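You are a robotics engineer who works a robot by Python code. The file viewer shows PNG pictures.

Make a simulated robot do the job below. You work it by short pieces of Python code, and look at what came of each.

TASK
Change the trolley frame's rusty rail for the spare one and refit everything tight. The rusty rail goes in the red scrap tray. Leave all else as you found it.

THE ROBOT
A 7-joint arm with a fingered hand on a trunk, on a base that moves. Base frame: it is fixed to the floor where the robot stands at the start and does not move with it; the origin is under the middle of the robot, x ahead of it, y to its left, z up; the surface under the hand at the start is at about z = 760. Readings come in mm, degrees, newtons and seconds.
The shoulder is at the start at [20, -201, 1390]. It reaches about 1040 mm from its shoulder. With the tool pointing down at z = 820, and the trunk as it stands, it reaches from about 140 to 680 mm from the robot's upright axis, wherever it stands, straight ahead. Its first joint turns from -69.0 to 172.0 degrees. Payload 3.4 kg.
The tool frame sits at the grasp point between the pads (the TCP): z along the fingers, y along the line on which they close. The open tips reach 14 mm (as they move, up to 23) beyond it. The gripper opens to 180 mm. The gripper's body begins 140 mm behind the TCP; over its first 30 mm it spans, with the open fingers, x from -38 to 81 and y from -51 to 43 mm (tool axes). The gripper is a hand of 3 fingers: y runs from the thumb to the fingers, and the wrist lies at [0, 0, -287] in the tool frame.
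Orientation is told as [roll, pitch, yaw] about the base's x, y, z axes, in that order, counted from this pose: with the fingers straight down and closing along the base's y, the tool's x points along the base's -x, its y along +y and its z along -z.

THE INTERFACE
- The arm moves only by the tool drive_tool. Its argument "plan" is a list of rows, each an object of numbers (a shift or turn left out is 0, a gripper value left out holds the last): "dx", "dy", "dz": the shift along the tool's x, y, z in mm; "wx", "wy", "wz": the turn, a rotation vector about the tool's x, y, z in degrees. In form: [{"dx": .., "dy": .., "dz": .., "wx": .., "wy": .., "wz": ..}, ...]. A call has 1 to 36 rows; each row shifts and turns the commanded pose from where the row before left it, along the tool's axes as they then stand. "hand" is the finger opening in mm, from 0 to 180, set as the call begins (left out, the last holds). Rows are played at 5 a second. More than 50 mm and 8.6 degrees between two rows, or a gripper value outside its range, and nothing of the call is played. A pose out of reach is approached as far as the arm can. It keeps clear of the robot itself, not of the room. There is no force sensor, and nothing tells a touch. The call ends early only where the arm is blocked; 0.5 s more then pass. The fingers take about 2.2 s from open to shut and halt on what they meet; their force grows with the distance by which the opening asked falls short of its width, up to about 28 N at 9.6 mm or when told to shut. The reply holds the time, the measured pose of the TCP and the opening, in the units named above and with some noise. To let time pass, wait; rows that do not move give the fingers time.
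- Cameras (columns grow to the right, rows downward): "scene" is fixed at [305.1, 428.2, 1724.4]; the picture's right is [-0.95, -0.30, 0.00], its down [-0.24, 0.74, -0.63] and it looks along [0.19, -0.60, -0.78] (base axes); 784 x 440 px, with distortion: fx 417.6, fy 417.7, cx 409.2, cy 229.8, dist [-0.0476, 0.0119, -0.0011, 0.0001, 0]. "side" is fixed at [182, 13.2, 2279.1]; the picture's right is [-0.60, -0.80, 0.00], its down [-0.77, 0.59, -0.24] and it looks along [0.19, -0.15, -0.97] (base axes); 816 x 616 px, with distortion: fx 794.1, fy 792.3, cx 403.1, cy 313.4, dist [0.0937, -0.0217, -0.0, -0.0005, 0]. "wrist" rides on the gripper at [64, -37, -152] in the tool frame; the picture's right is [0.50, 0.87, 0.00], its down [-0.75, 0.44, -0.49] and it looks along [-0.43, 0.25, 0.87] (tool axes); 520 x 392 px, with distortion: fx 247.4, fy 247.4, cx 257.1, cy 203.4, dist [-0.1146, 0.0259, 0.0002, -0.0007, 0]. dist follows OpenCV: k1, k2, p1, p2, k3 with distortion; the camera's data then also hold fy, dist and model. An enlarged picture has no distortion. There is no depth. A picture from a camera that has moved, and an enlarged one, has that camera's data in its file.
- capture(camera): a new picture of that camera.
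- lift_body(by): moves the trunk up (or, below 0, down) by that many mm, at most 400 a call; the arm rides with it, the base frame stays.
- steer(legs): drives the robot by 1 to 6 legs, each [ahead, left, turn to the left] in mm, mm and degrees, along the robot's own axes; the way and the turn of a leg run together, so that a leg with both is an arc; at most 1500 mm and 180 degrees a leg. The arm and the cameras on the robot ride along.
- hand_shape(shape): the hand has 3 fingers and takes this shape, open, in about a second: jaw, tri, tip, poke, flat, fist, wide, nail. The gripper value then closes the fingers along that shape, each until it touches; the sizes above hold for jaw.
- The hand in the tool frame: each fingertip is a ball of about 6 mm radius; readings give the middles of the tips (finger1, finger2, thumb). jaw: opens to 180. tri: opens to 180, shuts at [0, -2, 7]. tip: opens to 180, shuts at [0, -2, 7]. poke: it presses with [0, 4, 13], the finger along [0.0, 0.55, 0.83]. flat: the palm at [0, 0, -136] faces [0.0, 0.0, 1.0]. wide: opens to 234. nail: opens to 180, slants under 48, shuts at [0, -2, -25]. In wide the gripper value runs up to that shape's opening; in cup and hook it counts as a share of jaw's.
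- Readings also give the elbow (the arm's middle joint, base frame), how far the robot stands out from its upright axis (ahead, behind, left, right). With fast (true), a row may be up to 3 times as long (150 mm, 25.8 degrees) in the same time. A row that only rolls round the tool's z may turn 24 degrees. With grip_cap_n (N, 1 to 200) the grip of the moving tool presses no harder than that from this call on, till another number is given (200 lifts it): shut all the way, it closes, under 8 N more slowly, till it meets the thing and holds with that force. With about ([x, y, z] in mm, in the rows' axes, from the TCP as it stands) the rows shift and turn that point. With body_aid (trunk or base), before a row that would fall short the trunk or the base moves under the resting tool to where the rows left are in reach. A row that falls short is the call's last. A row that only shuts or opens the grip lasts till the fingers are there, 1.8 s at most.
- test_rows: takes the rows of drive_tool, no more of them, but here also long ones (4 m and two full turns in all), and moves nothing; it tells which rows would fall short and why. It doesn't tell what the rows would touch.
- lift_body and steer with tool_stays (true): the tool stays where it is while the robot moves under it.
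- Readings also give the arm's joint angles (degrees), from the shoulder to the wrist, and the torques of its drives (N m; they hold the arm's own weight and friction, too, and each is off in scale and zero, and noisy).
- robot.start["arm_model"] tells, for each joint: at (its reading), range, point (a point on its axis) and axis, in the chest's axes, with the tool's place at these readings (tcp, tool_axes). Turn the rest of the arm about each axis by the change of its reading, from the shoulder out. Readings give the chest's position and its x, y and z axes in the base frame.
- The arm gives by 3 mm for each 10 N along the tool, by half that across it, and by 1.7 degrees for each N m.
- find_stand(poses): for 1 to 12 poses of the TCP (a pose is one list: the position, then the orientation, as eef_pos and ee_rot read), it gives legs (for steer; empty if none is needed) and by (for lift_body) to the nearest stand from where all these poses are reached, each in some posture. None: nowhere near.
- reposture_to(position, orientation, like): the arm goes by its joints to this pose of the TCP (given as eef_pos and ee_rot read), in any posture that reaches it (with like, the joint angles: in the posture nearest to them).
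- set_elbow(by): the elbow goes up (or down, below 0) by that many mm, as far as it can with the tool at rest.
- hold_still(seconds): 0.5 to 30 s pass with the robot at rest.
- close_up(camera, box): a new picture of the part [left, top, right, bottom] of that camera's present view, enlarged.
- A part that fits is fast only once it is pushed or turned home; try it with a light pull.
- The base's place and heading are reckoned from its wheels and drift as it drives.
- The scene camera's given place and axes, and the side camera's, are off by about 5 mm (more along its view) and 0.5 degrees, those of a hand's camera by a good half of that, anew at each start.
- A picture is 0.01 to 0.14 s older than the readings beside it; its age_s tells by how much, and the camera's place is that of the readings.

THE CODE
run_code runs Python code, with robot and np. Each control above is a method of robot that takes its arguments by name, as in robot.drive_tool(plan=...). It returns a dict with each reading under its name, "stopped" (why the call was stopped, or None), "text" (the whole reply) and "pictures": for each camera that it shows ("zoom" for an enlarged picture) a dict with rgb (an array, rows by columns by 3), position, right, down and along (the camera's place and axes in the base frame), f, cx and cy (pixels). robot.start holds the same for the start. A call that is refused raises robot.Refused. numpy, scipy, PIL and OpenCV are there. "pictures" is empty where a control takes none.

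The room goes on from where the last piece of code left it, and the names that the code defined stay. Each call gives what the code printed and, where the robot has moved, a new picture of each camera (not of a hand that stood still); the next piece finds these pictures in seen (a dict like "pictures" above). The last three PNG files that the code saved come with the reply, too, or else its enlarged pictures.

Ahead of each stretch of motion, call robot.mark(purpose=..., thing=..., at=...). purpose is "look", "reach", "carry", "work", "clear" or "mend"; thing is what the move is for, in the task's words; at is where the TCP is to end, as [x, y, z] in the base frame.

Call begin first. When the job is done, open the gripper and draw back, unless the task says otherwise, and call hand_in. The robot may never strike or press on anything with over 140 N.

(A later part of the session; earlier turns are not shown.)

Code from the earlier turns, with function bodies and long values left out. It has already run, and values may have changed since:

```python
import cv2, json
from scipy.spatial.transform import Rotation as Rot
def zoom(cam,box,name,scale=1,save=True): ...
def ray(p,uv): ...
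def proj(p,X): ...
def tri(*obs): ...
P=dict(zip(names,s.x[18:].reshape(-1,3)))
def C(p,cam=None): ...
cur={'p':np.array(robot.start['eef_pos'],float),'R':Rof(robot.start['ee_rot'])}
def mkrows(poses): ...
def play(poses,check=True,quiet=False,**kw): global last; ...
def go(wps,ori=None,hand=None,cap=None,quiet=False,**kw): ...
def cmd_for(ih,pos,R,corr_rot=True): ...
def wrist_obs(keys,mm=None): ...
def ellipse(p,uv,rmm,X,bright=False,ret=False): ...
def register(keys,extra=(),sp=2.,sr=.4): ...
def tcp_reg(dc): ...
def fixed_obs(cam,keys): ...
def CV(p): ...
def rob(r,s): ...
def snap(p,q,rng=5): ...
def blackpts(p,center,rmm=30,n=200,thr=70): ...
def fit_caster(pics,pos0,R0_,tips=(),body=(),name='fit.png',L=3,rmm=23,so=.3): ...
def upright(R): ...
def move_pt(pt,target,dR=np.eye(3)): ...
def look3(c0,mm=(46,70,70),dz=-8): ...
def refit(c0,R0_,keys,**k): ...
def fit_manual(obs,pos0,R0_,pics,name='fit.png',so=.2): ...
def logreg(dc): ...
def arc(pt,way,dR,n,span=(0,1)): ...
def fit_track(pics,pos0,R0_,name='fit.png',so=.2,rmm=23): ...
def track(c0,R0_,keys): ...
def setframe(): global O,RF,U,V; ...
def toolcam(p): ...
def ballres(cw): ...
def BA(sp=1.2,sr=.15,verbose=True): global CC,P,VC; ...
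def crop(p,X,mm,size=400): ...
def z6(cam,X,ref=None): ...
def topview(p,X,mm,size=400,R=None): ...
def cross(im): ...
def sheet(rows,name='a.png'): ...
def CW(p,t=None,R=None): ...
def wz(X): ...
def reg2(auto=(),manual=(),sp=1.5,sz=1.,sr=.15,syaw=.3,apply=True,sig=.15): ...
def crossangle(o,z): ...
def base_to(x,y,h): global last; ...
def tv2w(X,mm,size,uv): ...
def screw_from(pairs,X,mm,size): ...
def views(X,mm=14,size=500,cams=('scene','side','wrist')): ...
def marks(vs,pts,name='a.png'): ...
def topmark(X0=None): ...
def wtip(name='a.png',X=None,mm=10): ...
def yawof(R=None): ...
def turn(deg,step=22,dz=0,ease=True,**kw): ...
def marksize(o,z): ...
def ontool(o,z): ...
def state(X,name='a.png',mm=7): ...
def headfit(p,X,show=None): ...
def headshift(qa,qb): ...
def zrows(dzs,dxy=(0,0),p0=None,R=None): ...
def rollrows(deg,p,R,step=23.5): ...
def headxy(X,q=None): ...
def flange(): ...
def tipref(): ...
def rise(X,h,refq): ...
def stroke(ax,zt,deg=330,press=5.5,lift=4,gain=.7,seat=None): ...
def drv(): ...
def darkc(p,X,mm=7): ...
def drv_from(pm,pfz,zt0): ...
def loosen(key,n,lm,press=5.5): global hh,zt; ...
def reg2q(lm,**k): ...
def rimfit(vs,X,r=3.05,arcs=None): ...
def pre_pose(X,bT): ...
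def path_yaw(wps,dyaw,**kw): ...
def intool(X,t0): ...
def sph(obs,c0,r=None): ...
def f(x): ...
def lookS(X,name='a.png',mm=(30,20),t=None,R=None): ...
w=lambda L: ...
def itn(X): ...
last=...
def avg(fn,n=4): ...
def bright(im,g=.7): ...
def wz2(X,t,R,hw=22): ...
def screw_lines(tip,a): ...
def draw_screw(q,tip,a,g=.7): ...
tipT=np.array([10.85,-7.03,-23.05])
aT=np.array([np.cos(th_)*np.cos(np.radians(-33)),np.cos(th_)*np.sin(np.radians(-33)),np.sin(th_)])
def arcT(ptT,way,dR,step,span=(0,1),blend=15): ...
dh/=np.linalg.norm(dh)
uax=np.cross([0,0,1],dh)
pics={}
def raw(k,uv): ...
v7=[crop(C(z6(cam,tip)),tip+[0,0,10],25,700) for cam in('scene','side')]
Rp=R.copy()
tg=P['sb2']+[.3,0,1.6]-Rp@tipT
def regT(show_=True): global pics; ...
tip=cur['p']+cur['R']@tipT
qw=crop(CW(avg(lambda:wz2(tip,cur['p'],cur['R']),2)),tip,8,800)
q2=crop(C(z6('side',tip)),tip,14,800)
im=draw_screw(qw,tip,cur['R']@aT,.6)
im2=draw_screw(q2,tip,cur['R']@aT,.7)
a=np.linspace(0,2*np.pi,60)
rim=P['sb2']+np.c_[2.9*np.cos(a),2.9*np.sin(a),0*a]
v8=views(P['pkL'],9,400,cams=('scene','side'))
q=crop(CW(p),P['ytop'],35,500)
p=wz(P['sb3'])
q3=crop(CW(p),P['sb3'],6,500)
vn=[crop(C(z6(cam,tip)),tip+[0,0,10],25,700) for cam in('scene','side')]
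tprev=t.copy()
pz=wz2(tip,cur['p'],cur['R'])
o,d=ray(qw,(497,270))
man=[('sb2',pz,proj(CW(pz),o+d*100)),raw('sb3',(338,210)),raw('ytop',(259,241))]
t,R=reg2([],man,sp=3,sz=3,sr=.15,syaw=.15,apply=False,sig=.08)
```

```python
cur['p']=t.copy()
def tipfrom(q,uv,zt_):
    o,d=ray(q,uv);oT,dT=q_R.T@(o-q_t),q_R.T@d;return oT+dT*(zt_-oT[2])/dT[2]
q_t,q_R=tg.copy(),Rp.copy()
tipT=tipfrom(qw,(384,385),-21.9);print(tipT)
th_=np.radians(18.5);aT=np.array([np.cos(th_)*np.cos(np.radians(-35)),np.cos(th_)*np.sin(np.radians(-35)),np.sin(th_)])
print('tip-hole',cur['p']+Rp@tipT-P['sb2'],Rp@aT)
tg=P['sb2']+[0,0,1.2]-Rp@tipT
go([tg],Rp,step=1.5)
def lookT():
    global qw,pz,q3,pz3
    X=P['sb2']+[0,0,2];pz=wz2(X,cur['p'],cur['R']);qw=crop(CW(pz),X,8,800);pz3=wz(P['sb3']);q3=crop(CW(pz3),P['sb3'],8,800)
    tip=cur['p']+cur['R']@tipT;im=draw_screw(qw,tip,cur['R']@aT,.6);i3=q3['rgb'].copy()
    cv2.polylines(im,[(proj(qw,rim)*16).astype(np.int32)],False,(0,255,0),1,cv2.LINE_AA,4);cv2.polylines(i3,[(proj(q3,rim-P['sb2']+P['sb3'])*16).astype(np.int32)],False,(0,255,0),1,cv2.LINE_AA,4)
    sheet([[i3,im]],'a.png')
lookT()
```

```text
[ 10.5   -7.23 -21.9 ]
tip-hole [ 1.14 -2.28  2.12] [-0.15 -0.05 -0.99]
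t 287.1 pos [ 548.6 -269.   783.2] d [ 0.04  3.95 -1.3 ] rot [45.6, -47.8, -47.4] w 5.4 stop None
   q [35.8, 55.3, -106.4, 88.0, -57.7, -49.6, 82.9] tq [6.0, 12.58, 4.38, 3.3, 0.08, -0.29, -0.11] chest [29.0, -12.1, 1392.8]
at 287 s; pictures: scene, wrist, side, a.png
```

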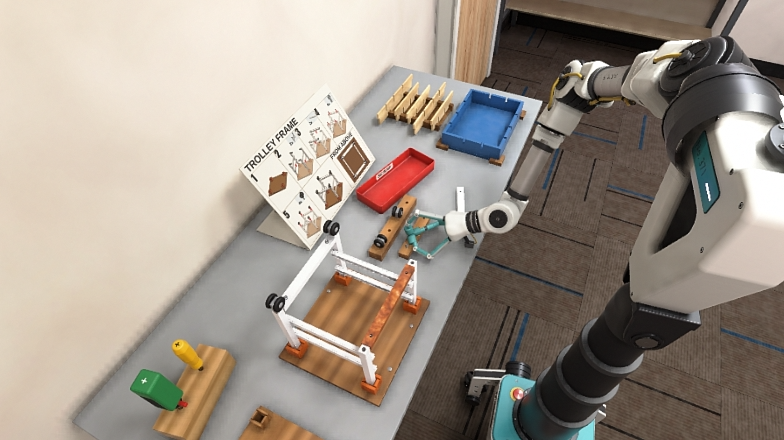

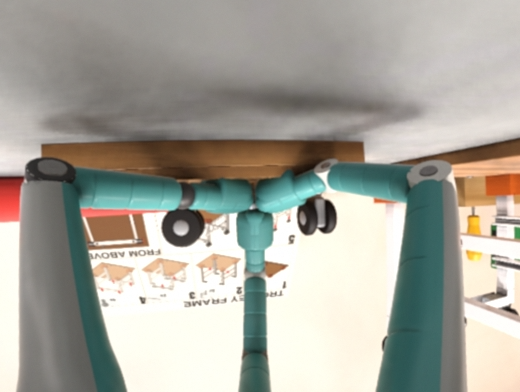

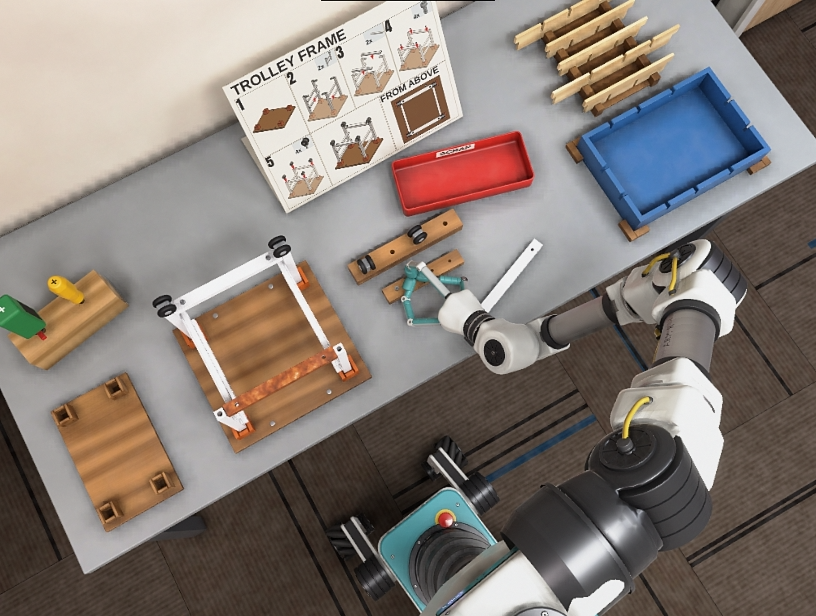

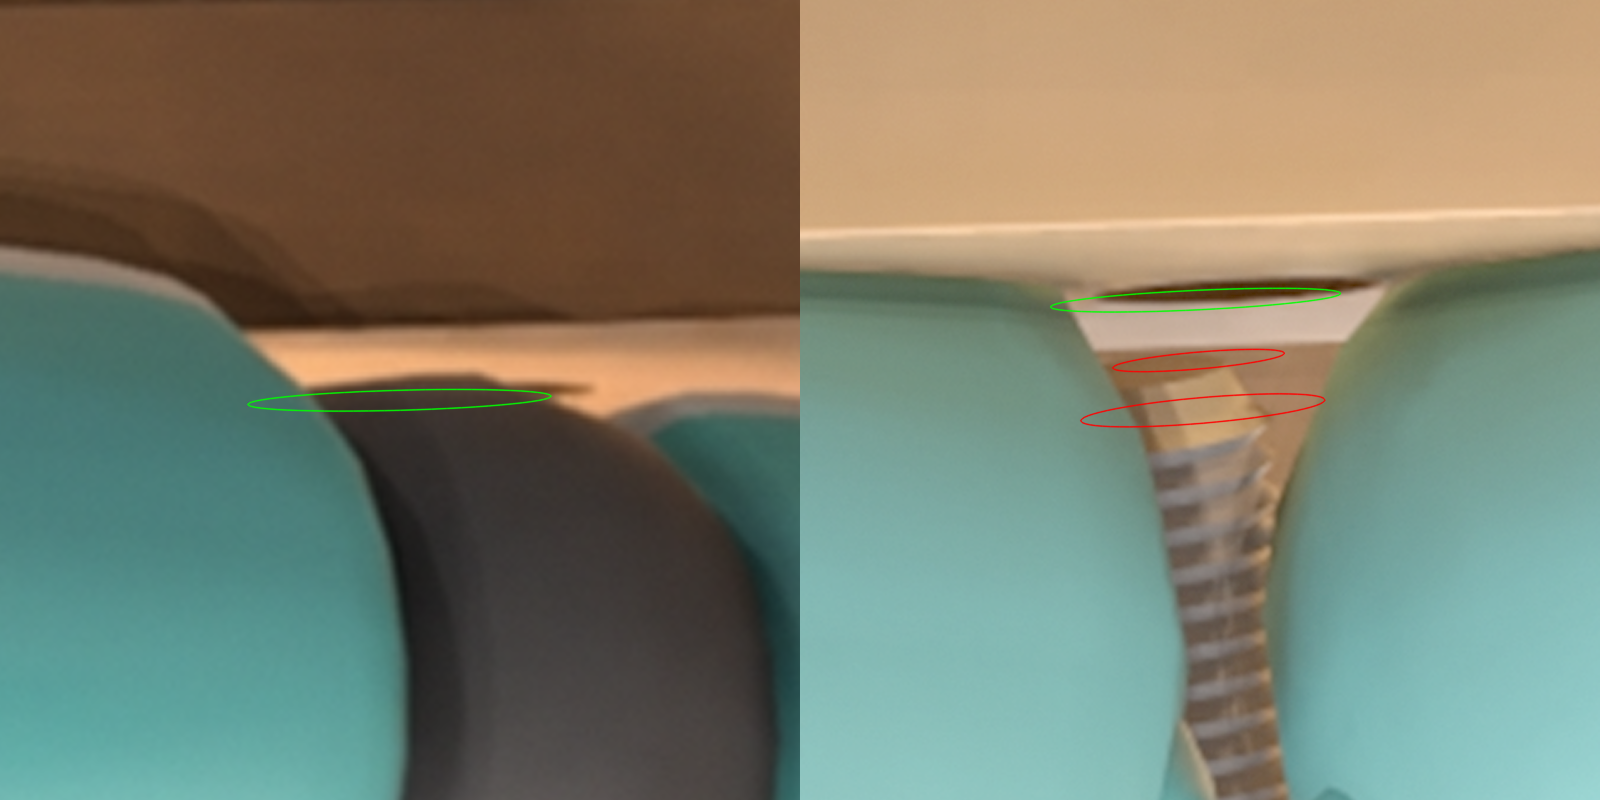

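```python
tipc=cur['p']+Rp@np.array([10.85,-7.03,-23.05])
vm=[crop(C(z6(cam,tipc)),tipc+[0,0,10],25,700) for cam in('scene','side')]
def shift(qa,qb,uv,h=45):
    A=cv2.cvtColor(qa['rgb'],cv2.COLOR_RGB2GRAY).astype(np.float32);B=cv2.cvtColor(qb['rgb'],cv2.COLOR_RGB2GRAY).astype(np.float32);u,v=map(int,uv)
    T=A[v-h:v+h,u-h:u+h];Sg=B[max(0,v-h-50):v+h+50,max(0,u-h-50):u+h+50];m=cv2.matchTemplate(Sg,T,cv2.TM_CCOEFF_NORMED);iy,ix=np.unravel_index(m.argmax(),m.shape)
    return (ix+h+max(0,u-h-50),iy+h+max(0,v-h-50)),m.max()
for a0,b0 in (((524,228),(564,360)),((440,518),(291,573))):
    a1,m1=shift(v7[0],vm[0],a0);b1,m2=shift(v7[1],vm[1],b0);X0,e0=tri((v7[0],a0),(v7[1],b0));X1,e1=tri((vm[0],a1),(vm[1],b1));print(round(m1,2),round(m2,2),e1,(X1-cur['p'])-(X0-tprev))
X=P['sb2']+[0,0,6];pz=avg(lambda:wz2(X,cur['p'],cur['R']),3);qw2=crop(CW(pz),X,10,1000)
sheet([[bright(qw2['rgb'],.6)]],'a.png')
```

```text
0.99 0.98 [0.51, 0.51] [-0.1  -0.91 -0.04]
0.99 0.99 [0.03, 0.03] [ 0.09 -1.32  0.59]
at 287 s; pictures: a.png
```

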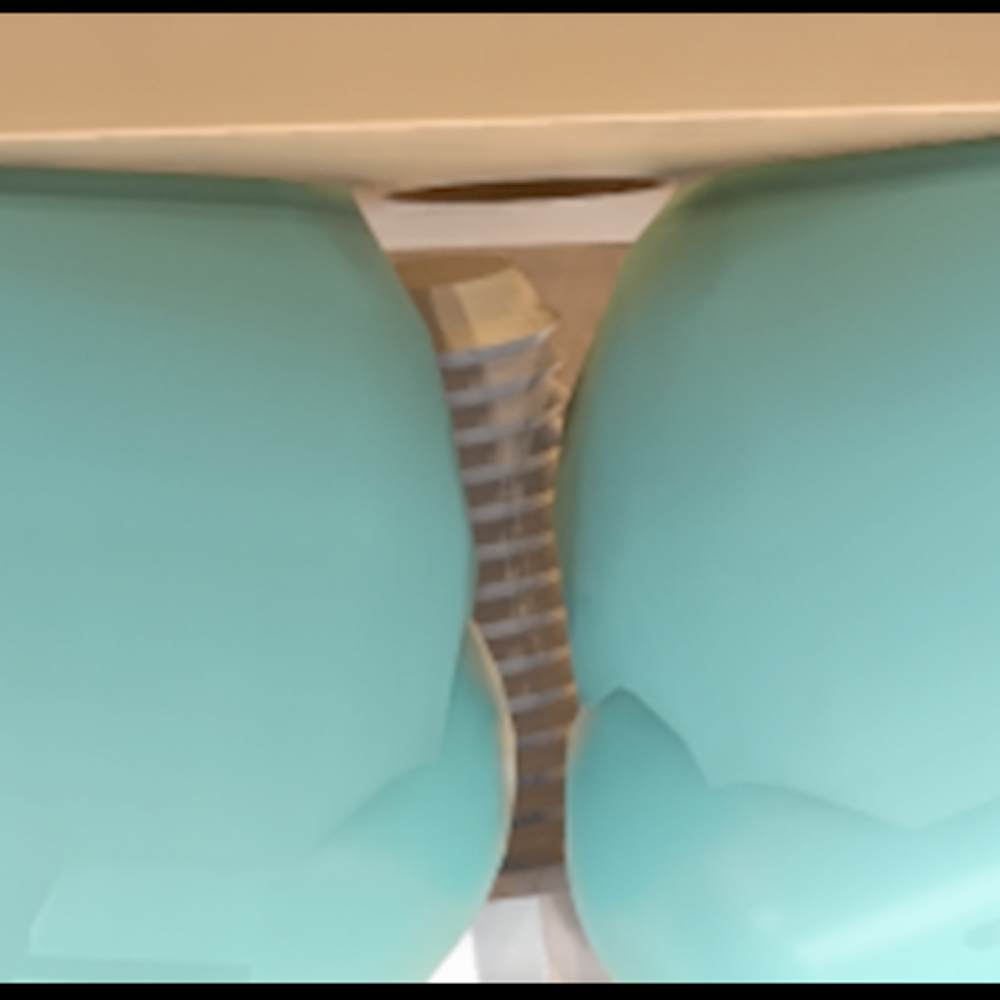

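```python
p0=cur['p'].copy();dl=np.array([.7,2.1,0])
play([(p0+dl+[0,0,-.2],Rp),(p0+dl+[0,0,-.6],Rp),(p0+dl+[0,0,-2.2],Rp),(p0+dl+[-.3,-.1,-4.1],Rp)])
def lookT2():
    X=P['sb2']+[0,0,5];pz=avg(lambda:wz2(X,cur['p'],cur['R']),2);qw2=crop(CW(pz),X,10,800);q2=crop(C(z6('side',X)),X,16,800)
    sheet([[q2['rgb'],bright(qw2['rgb'],.55)]],'a.png')
lookT2()
```

```text
t 288.6 pos [ 547.  -267.5  779.2] d [-1.96  3.45 -1.2 ] rot [45.6, -47.5, -47.3] w 5.6 stop None
   q [35.6, 54.9, -106.3, 87.5, -57.8, -49.3, 83.2] tq [5.63, 12.1, 3.34, 2.03, 0.58, 0.93, -0.08] chest [27.3, -12.7, 1390.6]
at 289 s; pictures: scene, wrist, side, a.png
```

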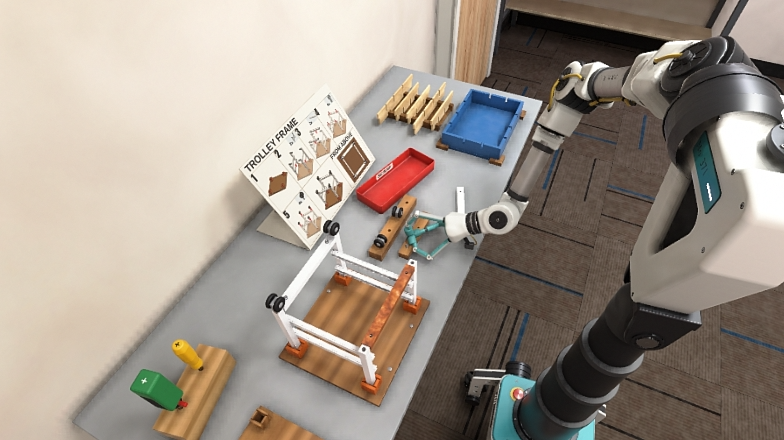

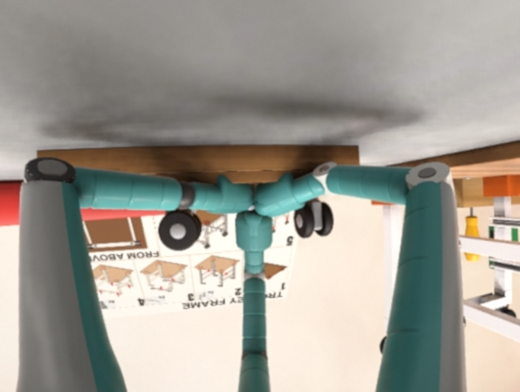

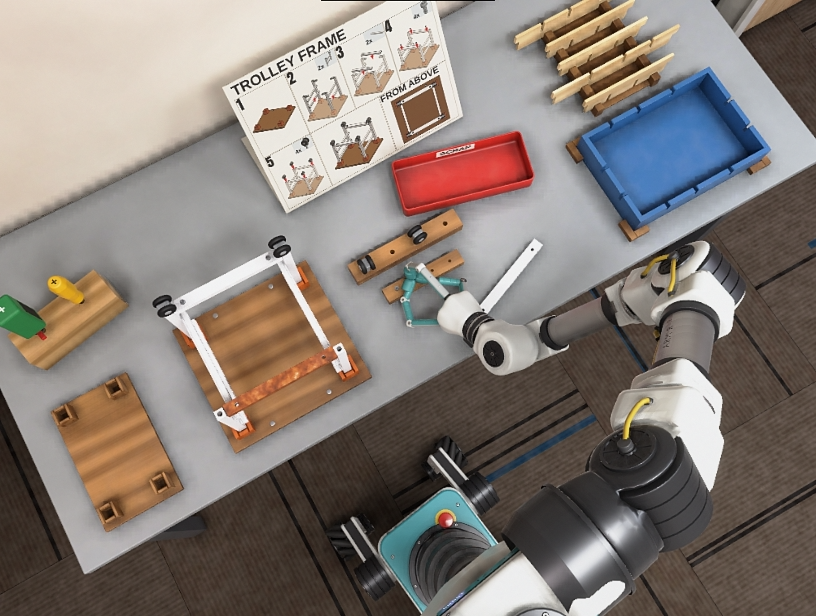

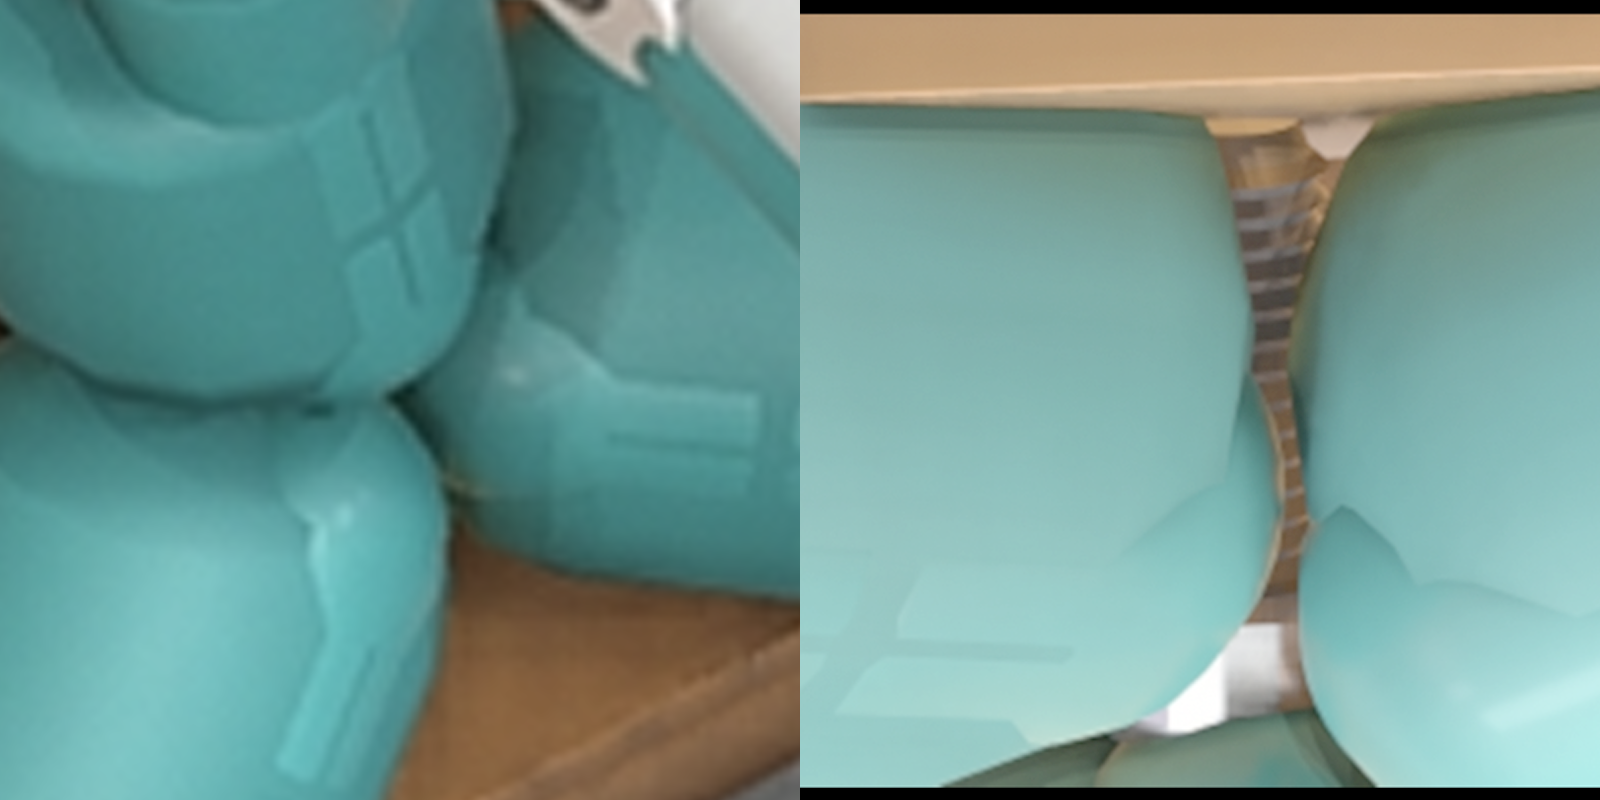

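```python
def padshift():
    tipc=cur['p']+Rp@np.array([10.85,-7.03,-23.05]);vm=[crop(C(z6(cam,tipc)),tipc+[0,0,10],25,700) for cam in('scene','side')]
    for a0,b0 in (((524,228),(564,360)),((440,518),(291,573)),((320,150),(355,205))):
        a1,m1=shift(v7[0],vm[0],a0);b1,m2=shift(v7[1],vm[1],b0);X0,e0=tri((v7[0],a0),(v7[1],b0));X1,e1=tri((vm[0],a1),(vm[1],b1));print(round(m1,2),round(m2,2),e1,'dev',(X1-cur['p'])-(X0-tprev))
padshift();print('nominal tip-hole',cur['p']+Rp@np.array([10.85,-7.03,-23.05])-P['sb2'],last['fingertips'])
X=P['sb2']+[0,0,1];pz=avg(lambda:wz2(X,cur['p'],cur['R']),6);qa=crop(CW(pz),X,5,900)
X=P['sb2']+[0,0,12];pz=avg(lambda:wz2(X,cur['p'],cur['R']),3);qb=crop(CW(pz),X,7,900)
sheet([[bright(qa['rgb'],.6),bright(qb['rgb'],.7)]],'a.png')
```

```text
0.98 0.98 [0.48, 0.48] dev [-1.35 -0.29  1.74]
0.99 0.98 [0.01, 0.01] dev [-0.93 -1.19  4.52]
0.92 0.98 [0.63, 0.63] dev [-0.98 -0.52  2.25]
nominal tip-hole [-0.74  2.23 -2.53] [[3.4, 5.3, -26.3], [-8.0, 4.1, -26.2], [0.5, -7.7, -26.2]]
at 289 s; pictures: a.png
```

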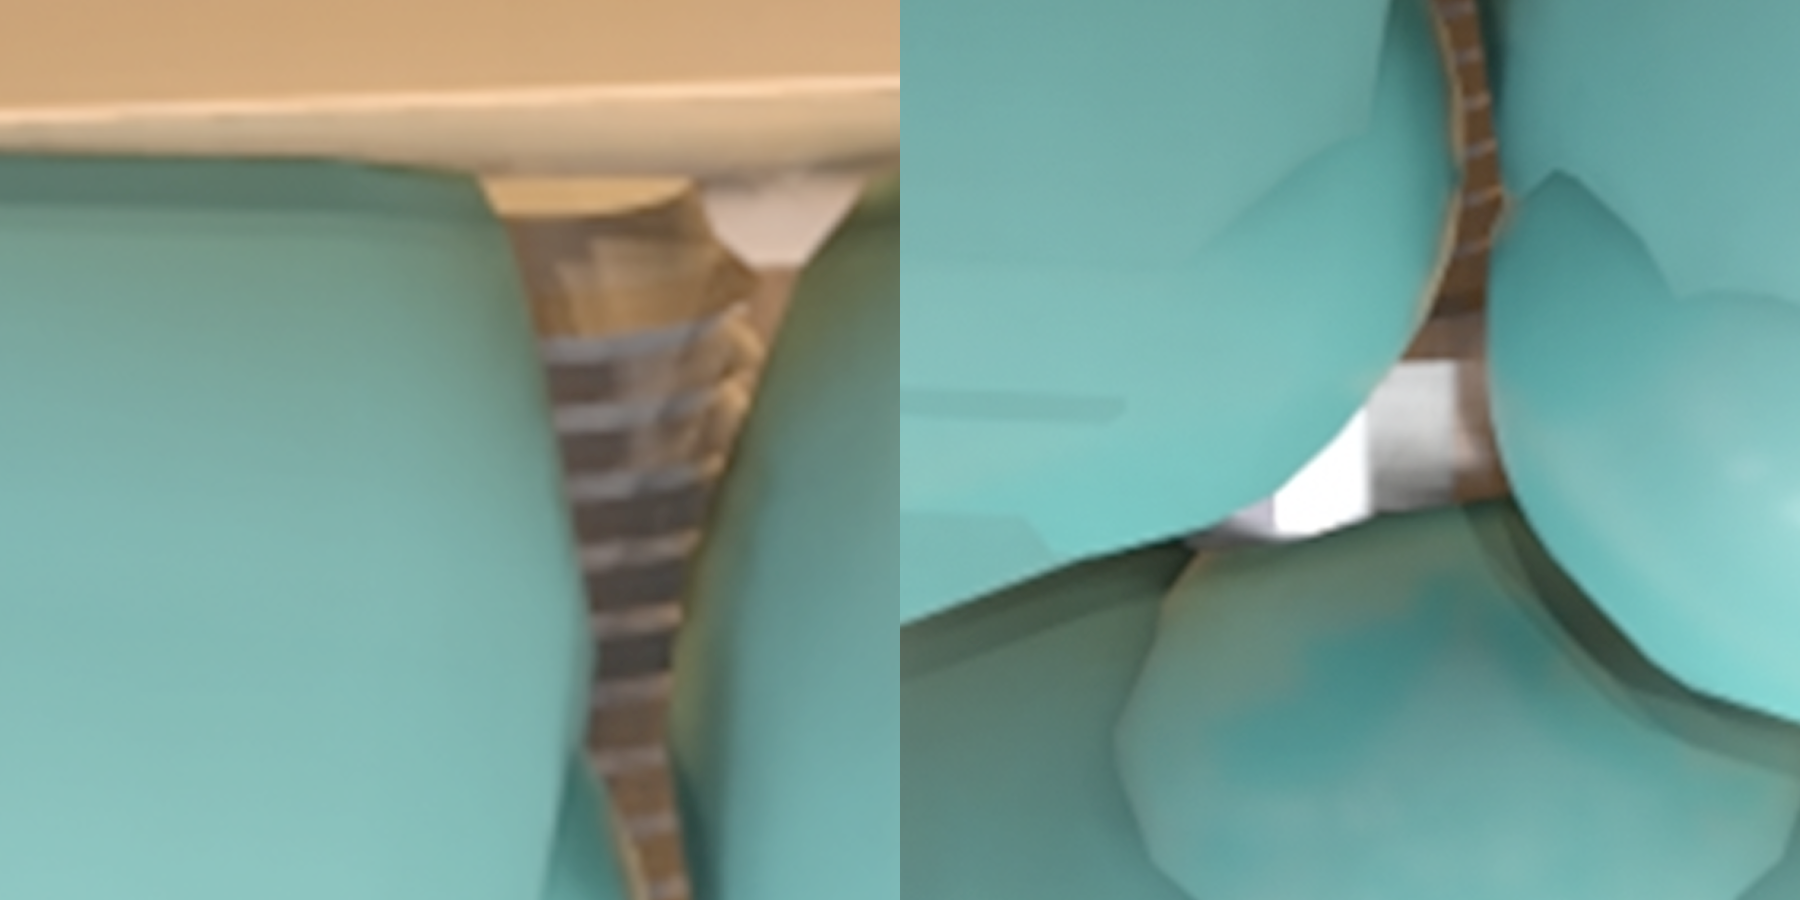

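```python
Xk=cur['p']+Rp@[0,0,-75]
v9=[crop(C(zoom('scene',[395,195,485,270],'tmp',1,False)),Xk,95,900),crop(C(zoom('side',[385,245,490,345],'tmp',1,False)),Xk,95,900)]
sheet([[q['rgb'] for q in v9]],'a.png')
```

```text
at 289 s; pictures: a.png
```

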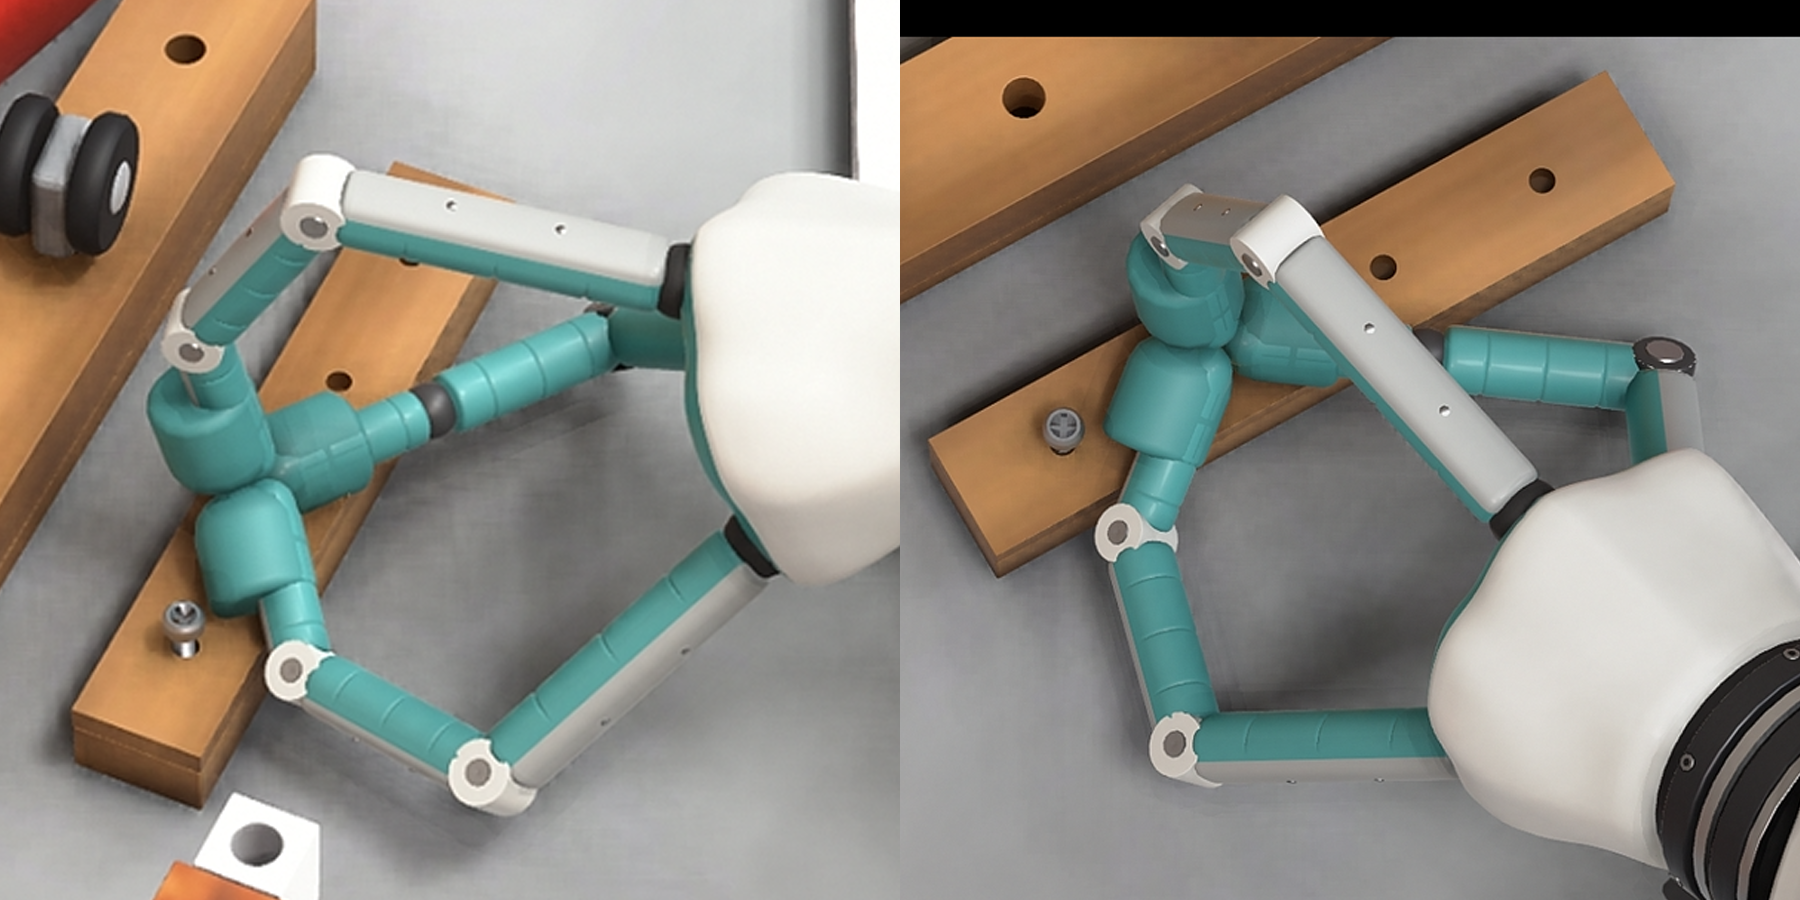

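```python
J={}
for k,a,b in (('f1d',(288,670),(218,531)),('f1k',(478,773),(274,742)),('thd',(435,410),(528,345)),('thk',(597,318),(762,352)),('blkNL',(203,771),(98,556)),('blkFL',(72,713),(29,438)),('blkFR',(393,161),(707,72))):
    X,e=tri((v9[0],a),(v9[1],b));J[k]=X;print(k,X,e,'rel hole',X-P['sb2'])
```

```text
f1d [ 504.84 -233.28  786.45] [0.17, 0.17] rel hole [-18.6   42.8    4.32]
f1k [ 458.38 -213.24  795.27] [0.28, 0.28] rel hole [-65.06  62.84  13.14]
thd [ 496.39 -312.14  784.51] [1.37, 1.37] rel hole [-27.05 -36.06   2.38]
thk [ 468.12 -353.39  777.44] [0.79, 0.79] rel hole [-55.32 -77.31  -4.69]
blkNL [ 517.7  -211.11  774.88] [0.7, 0.7] rel hole [-5.75 64.97 -7.25]
blkFL [ 547.33 -214.51  779.07] [0.28, 0.28] rel hole [23.89 61.57 -3.06]
blkFR [ 524.54 -382.51  780.94] [0.36, 0.36] rel hole [   1.1  -106.44   -1.19]
at 289 s; pictures: none, as the robot has not moved
```

```python
tipT=np.array([10.6,-8.2,-23.2])   # nominal tip, 1.3 mm to the side
print('tip now (cur)',cur['p']+Rp@tipT-P['sb2'])
dR=Rot.from_rotvec(np.radians(2.5)*-dh).as_matrix()@Rot.from_rotvec(uax*np.radians(-8)).as_matrix()
tip0=cur['p']+Rp@tipT
ps=arcT(tipT,[tip0+[0,0,3.5],P['sb2']+[.4,.6,1.2]],dR,1.6,span=(.2,1),blend=1)
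print(len(ps),robot.test_rows(plan=mkrows(ps))['text'])
play(ps);print(last['fingertips'])
def lookT3(name='a.png',mm=9,model=True):
    global qw,pz,q3,pz3
    X=P['sb2']+[0,0,5];pz=avg(lambda:wz2(X,cur['p'],cur['R']),3);qw=crop(CW(pz),X,mm,900);pz3=wz(P['sb3']);q3=crop(CW(pz3),P['sb3'],mm,900)
    tip=cur['p']+cur['R']@tipT;im=draw_screw(qw,tip,cur['R']@aT,.6) if model else bright(qw['rgb'],.6);i3=q3['rgb'].copy()
    cv2.polylines(im,[(proj(qw,rim)*16).astype(np.int32)],False,(0,255,0),1,cv2.LINE_AA,4);cv2.polylines(i3,[(proj(q3,rim-P['sb2']+P['sb3'])*16).astype(np.int32)],False,(0,255,0),1,cv2.LINE_AA,4)
    sheet([[i3,im]],name)
lookT3(model=False)
```

```text
tip now (cur) [-0.94  1.09 -2.84]
5 every row is in reach
fingertips at the last pose, as now bent (base frame): [[527.0, -265.0, 794.0], [534.0, -272.0, 800.0], [527.0, -278.0, 789.0]]
t 291.0 pos [ 548.5 -266.1  778.7] d [-1.69  5.24 -2.06] rot [39.0, -41.0, -42.6] w 4.3 stop None
   q [38.7, 57.4, -106.3, 92.2, -47.6, -42.1, 76.5] tq [7.31, 14.11, 5.31, 3.27, -0.18, -0.36, 0.0] chest [29.6, -12.6, 1391.3]
[[6.6, 4.1, -25.3], [-7.1, 3.8, -25.0], [0.4, -8.1, -24.3]]
at 291 s; pictures: scene, wrist, side, a.png
```

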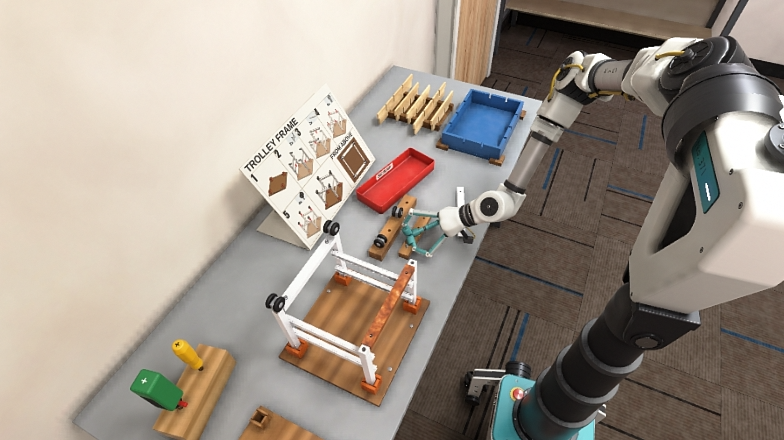

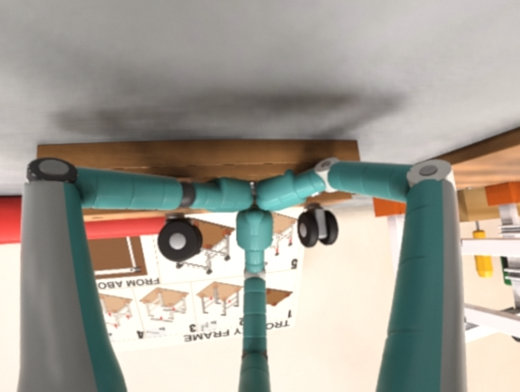

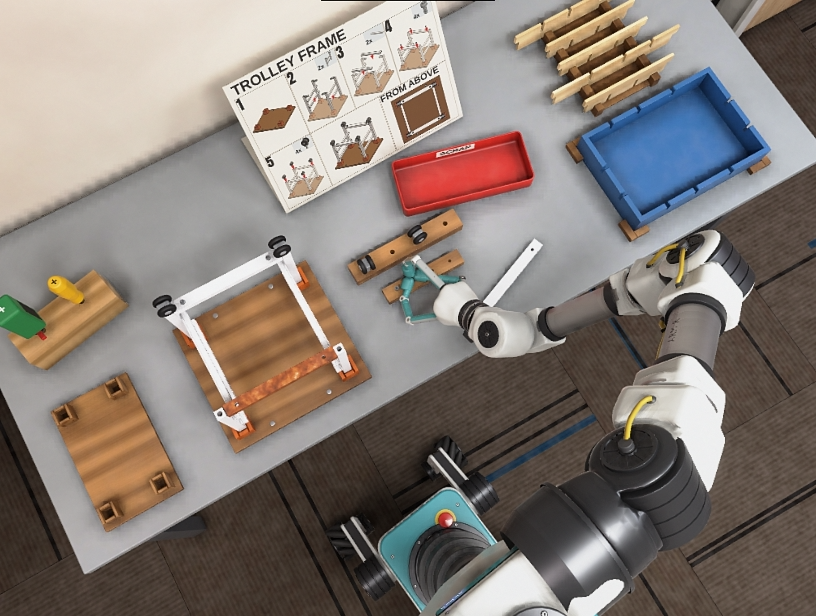

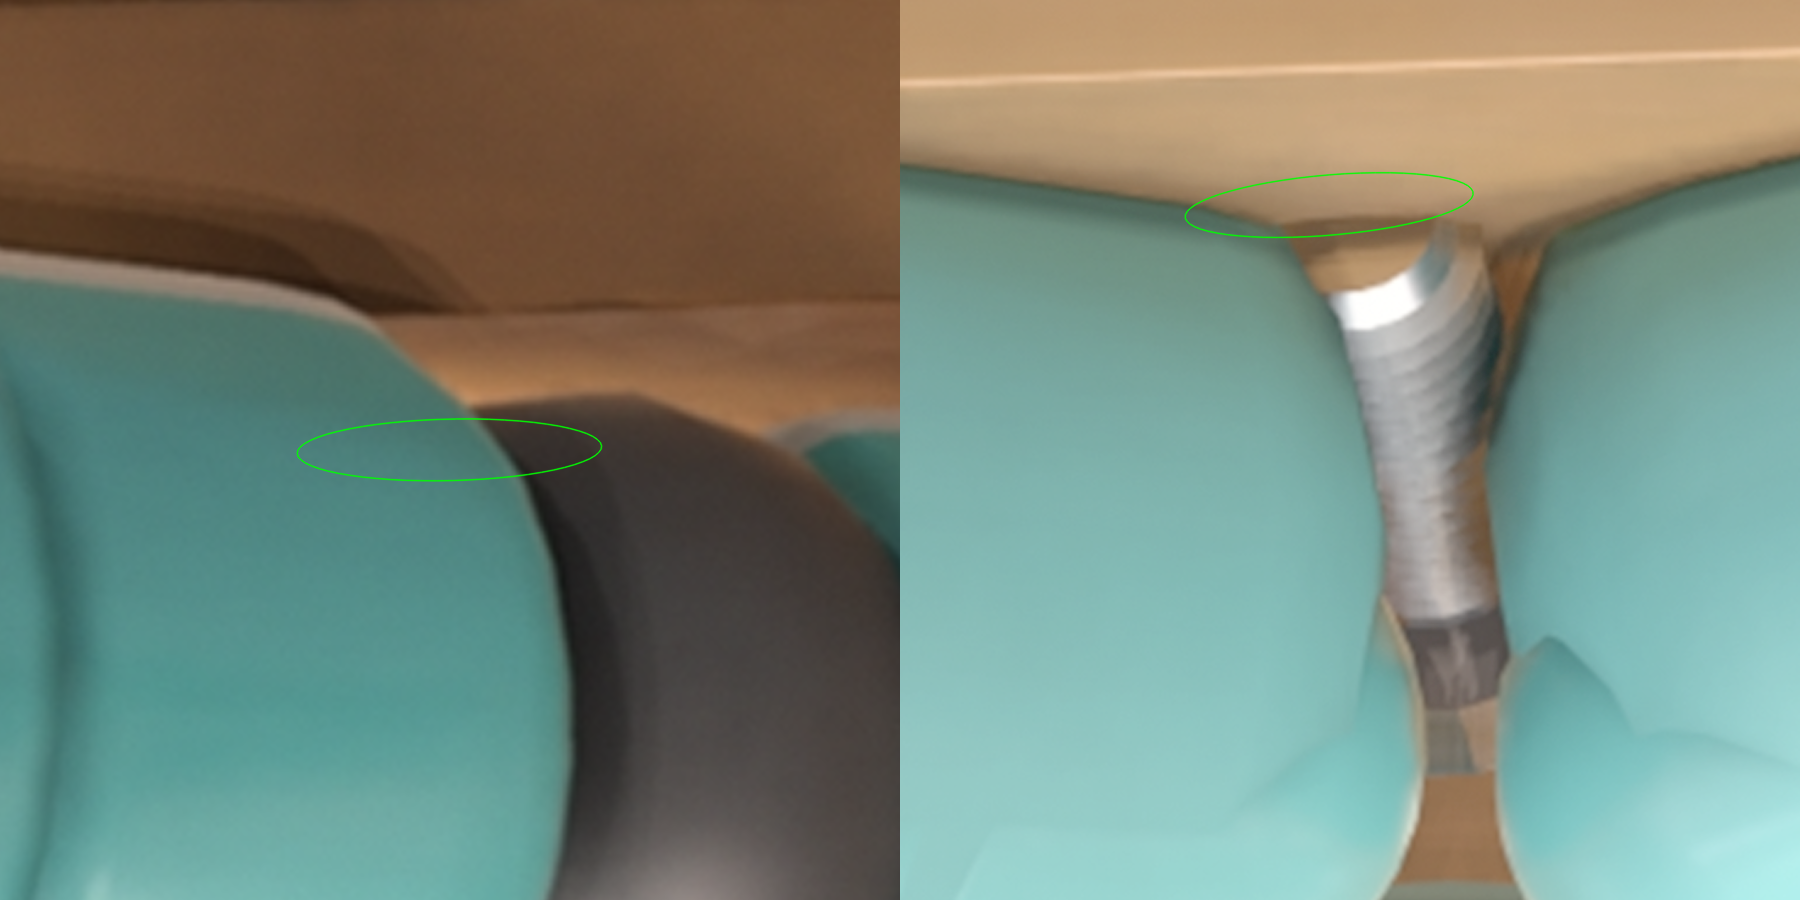

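```python
import time;time.sleep(1.0)
last=r=robot.hold_still(seconds=0.8);print(r['time'],r['gripper_width'])
lookT3(model=False,mm=12)
X=P['sb2']+[8,0,3]
vs=[crop(C(z6('scene',X)),X,55,800),crop(C(z6('side',X)),X,55,800)];sheet([[q['rgb'] for q in vs]],'b.png')
```

```text
291.8 4.6
at 292 s; pictures: scene, wrist, side, a.png, b.png
```

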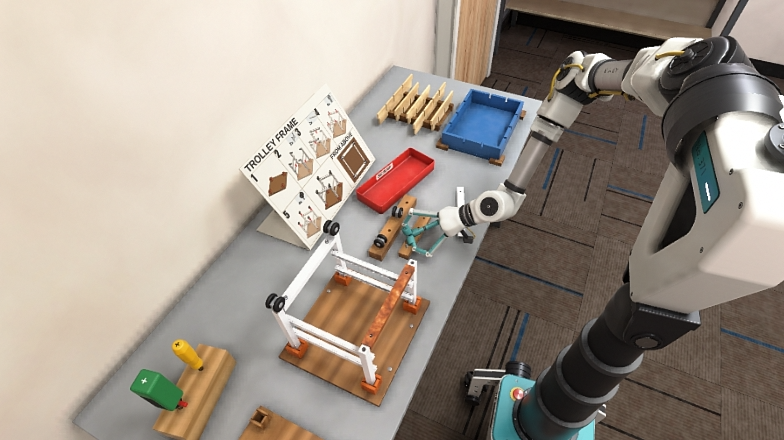

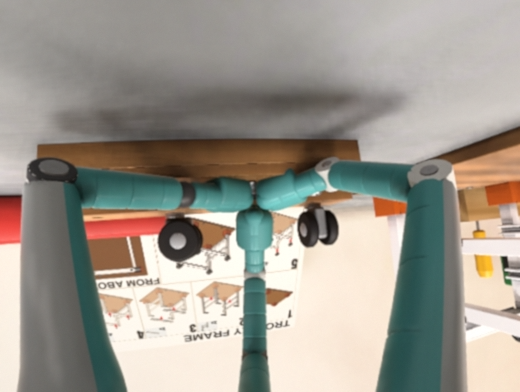

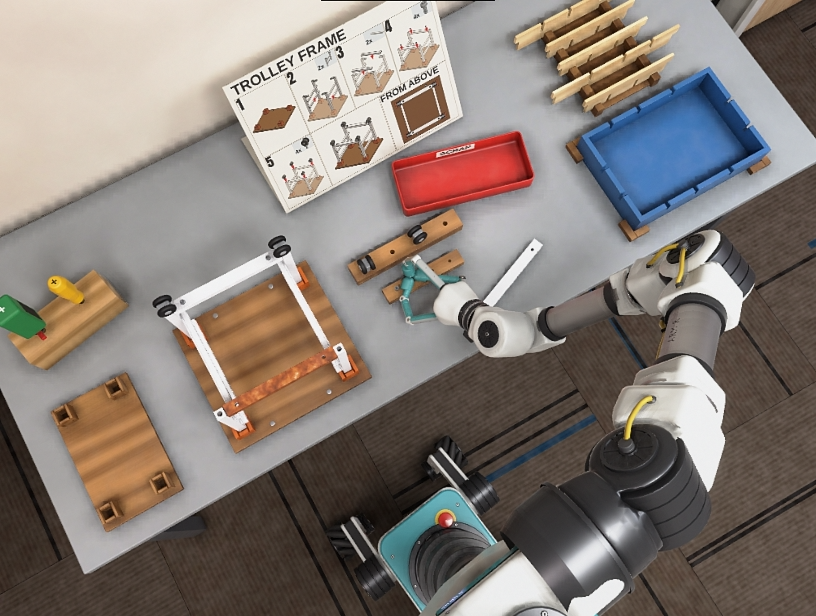

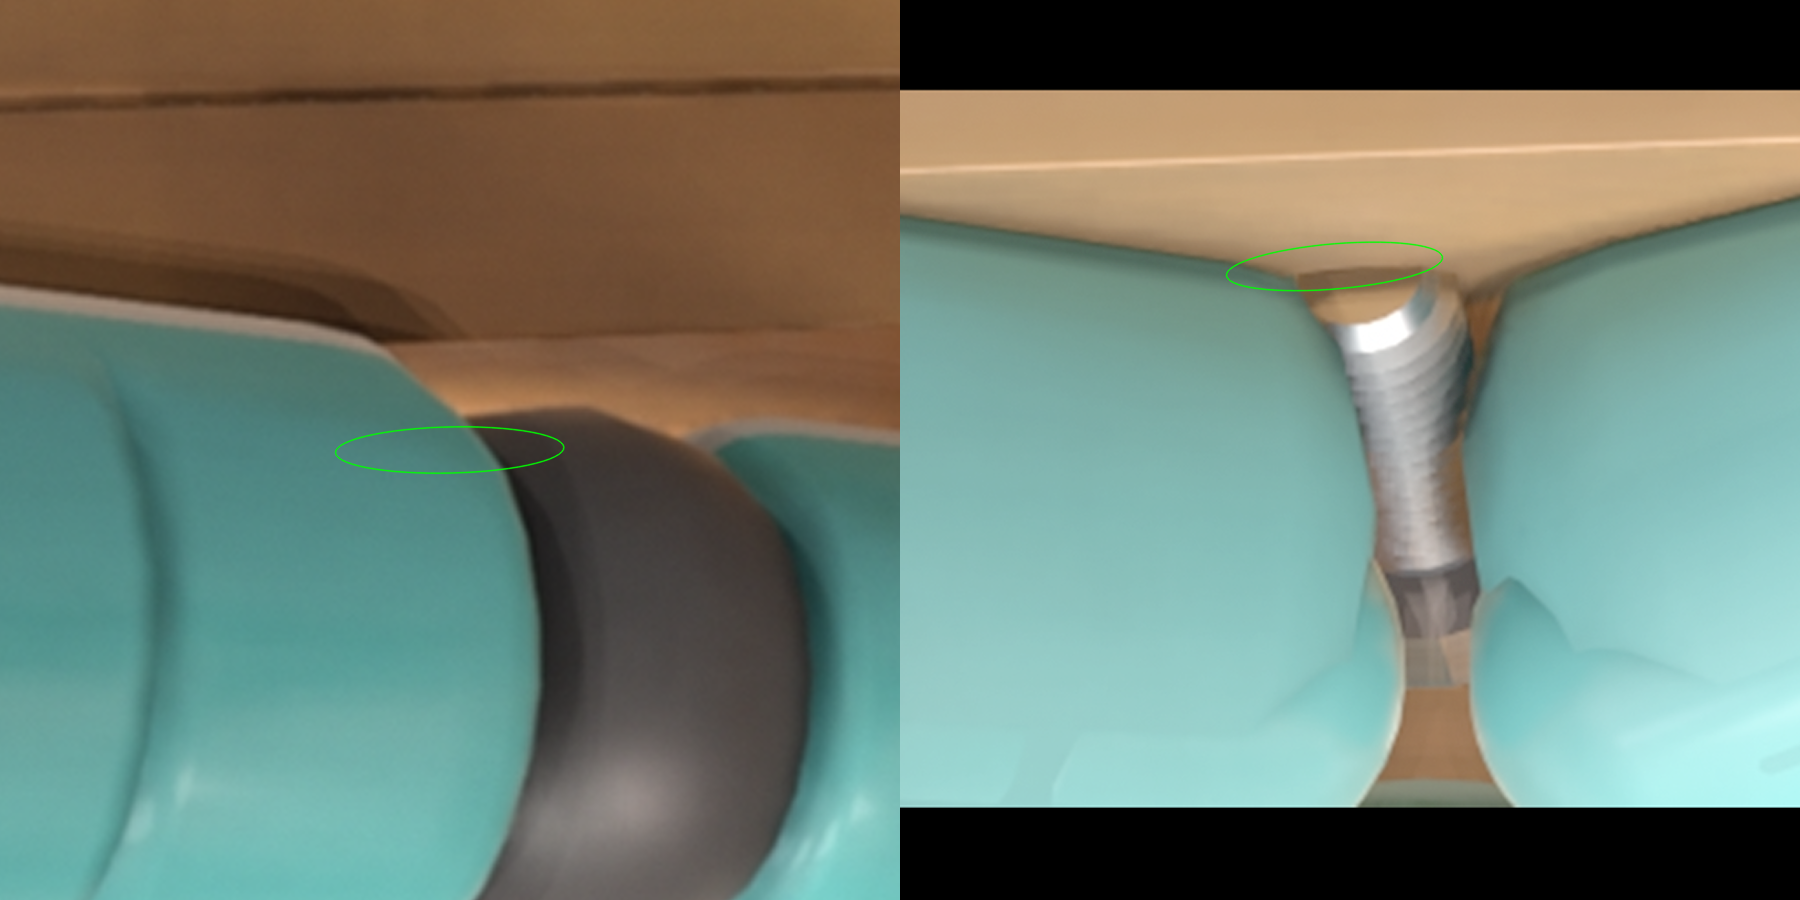

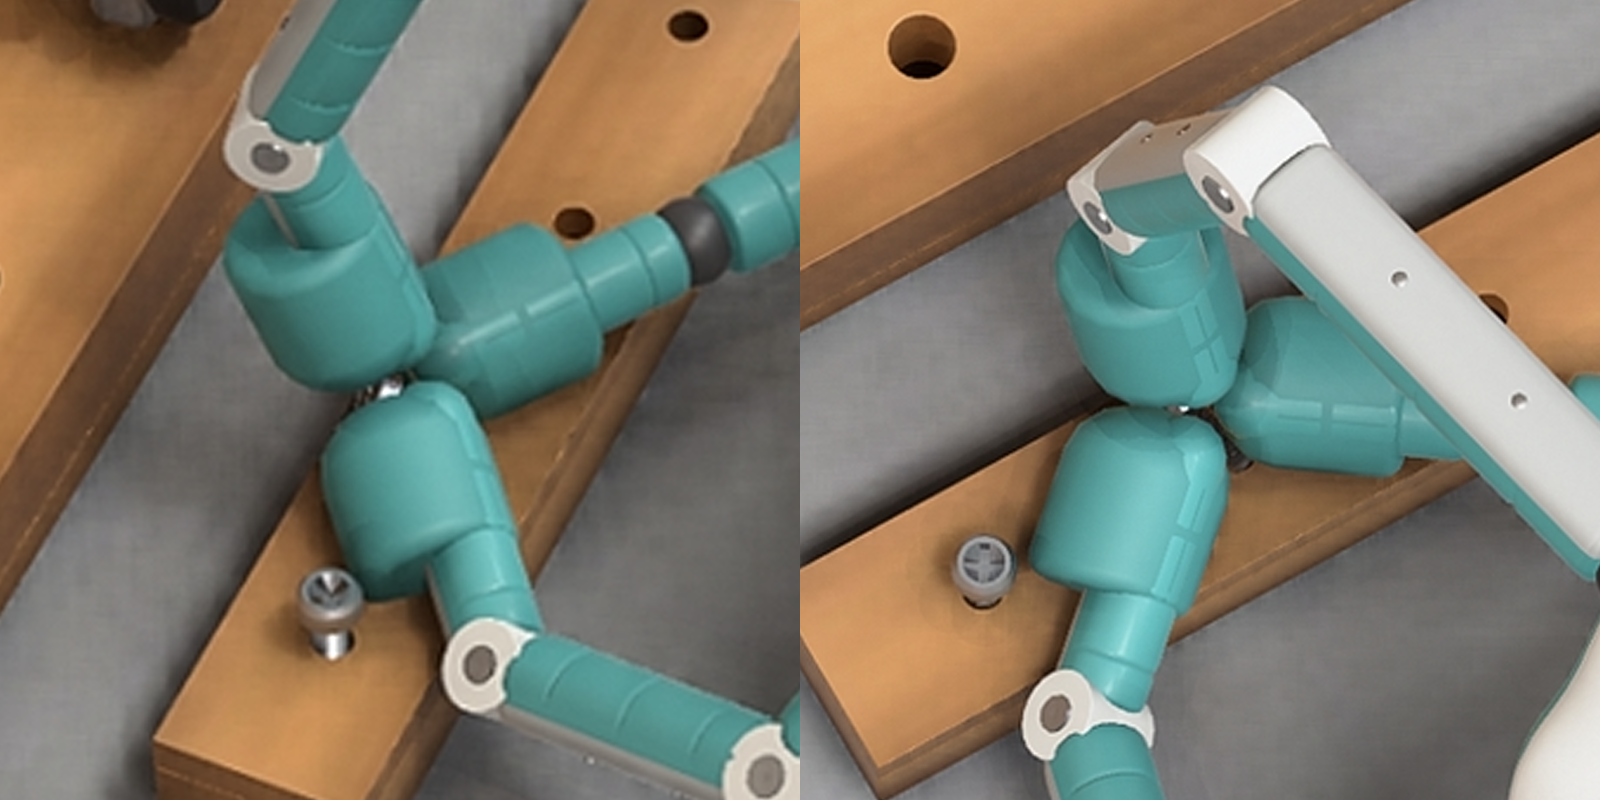

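```python
dv=[]
for a,b,TT in (((522,322),(520,412),[-0.61,-11.11,-39.69]),((482,467),(395,538),[14.3,8.3,-36.33])):
    X,e=tri((vs[0],a),(vs[1],b));dv.append(X-(cur['p']+cur['R']@TT));print(e,dv[-1])
X=P['sb2']+[3,0,5]
v10=[crop(C(avg(lambda:z6(cam,X))),X,14,800) for cam in('scene','side')]
ims=[]
for q in v10:
    im=bright(q['rgb'],.6).copy();cv2.polylines(im,[(proj(q,rim)*16).astype(np.int32)],False,(0,255,0),1,cv2.LINE_AA,4);ims.append(im)
sheet([ims],'a.png')
pz=avg(lambda:wz2(X,cur['p'],cur['R']),4);qw=crop(CW(pz),X,8,1000);sheet([[bright(qw['rgb'],.8)]],'b.png')
```

```text
[0.41, 0.41] [ 1.32 -0.38 -3.3 ]
[0.51, 0.51] [ 0.   -0.99 -3.35]
at 292 s; pictures: a.png, b.png
```

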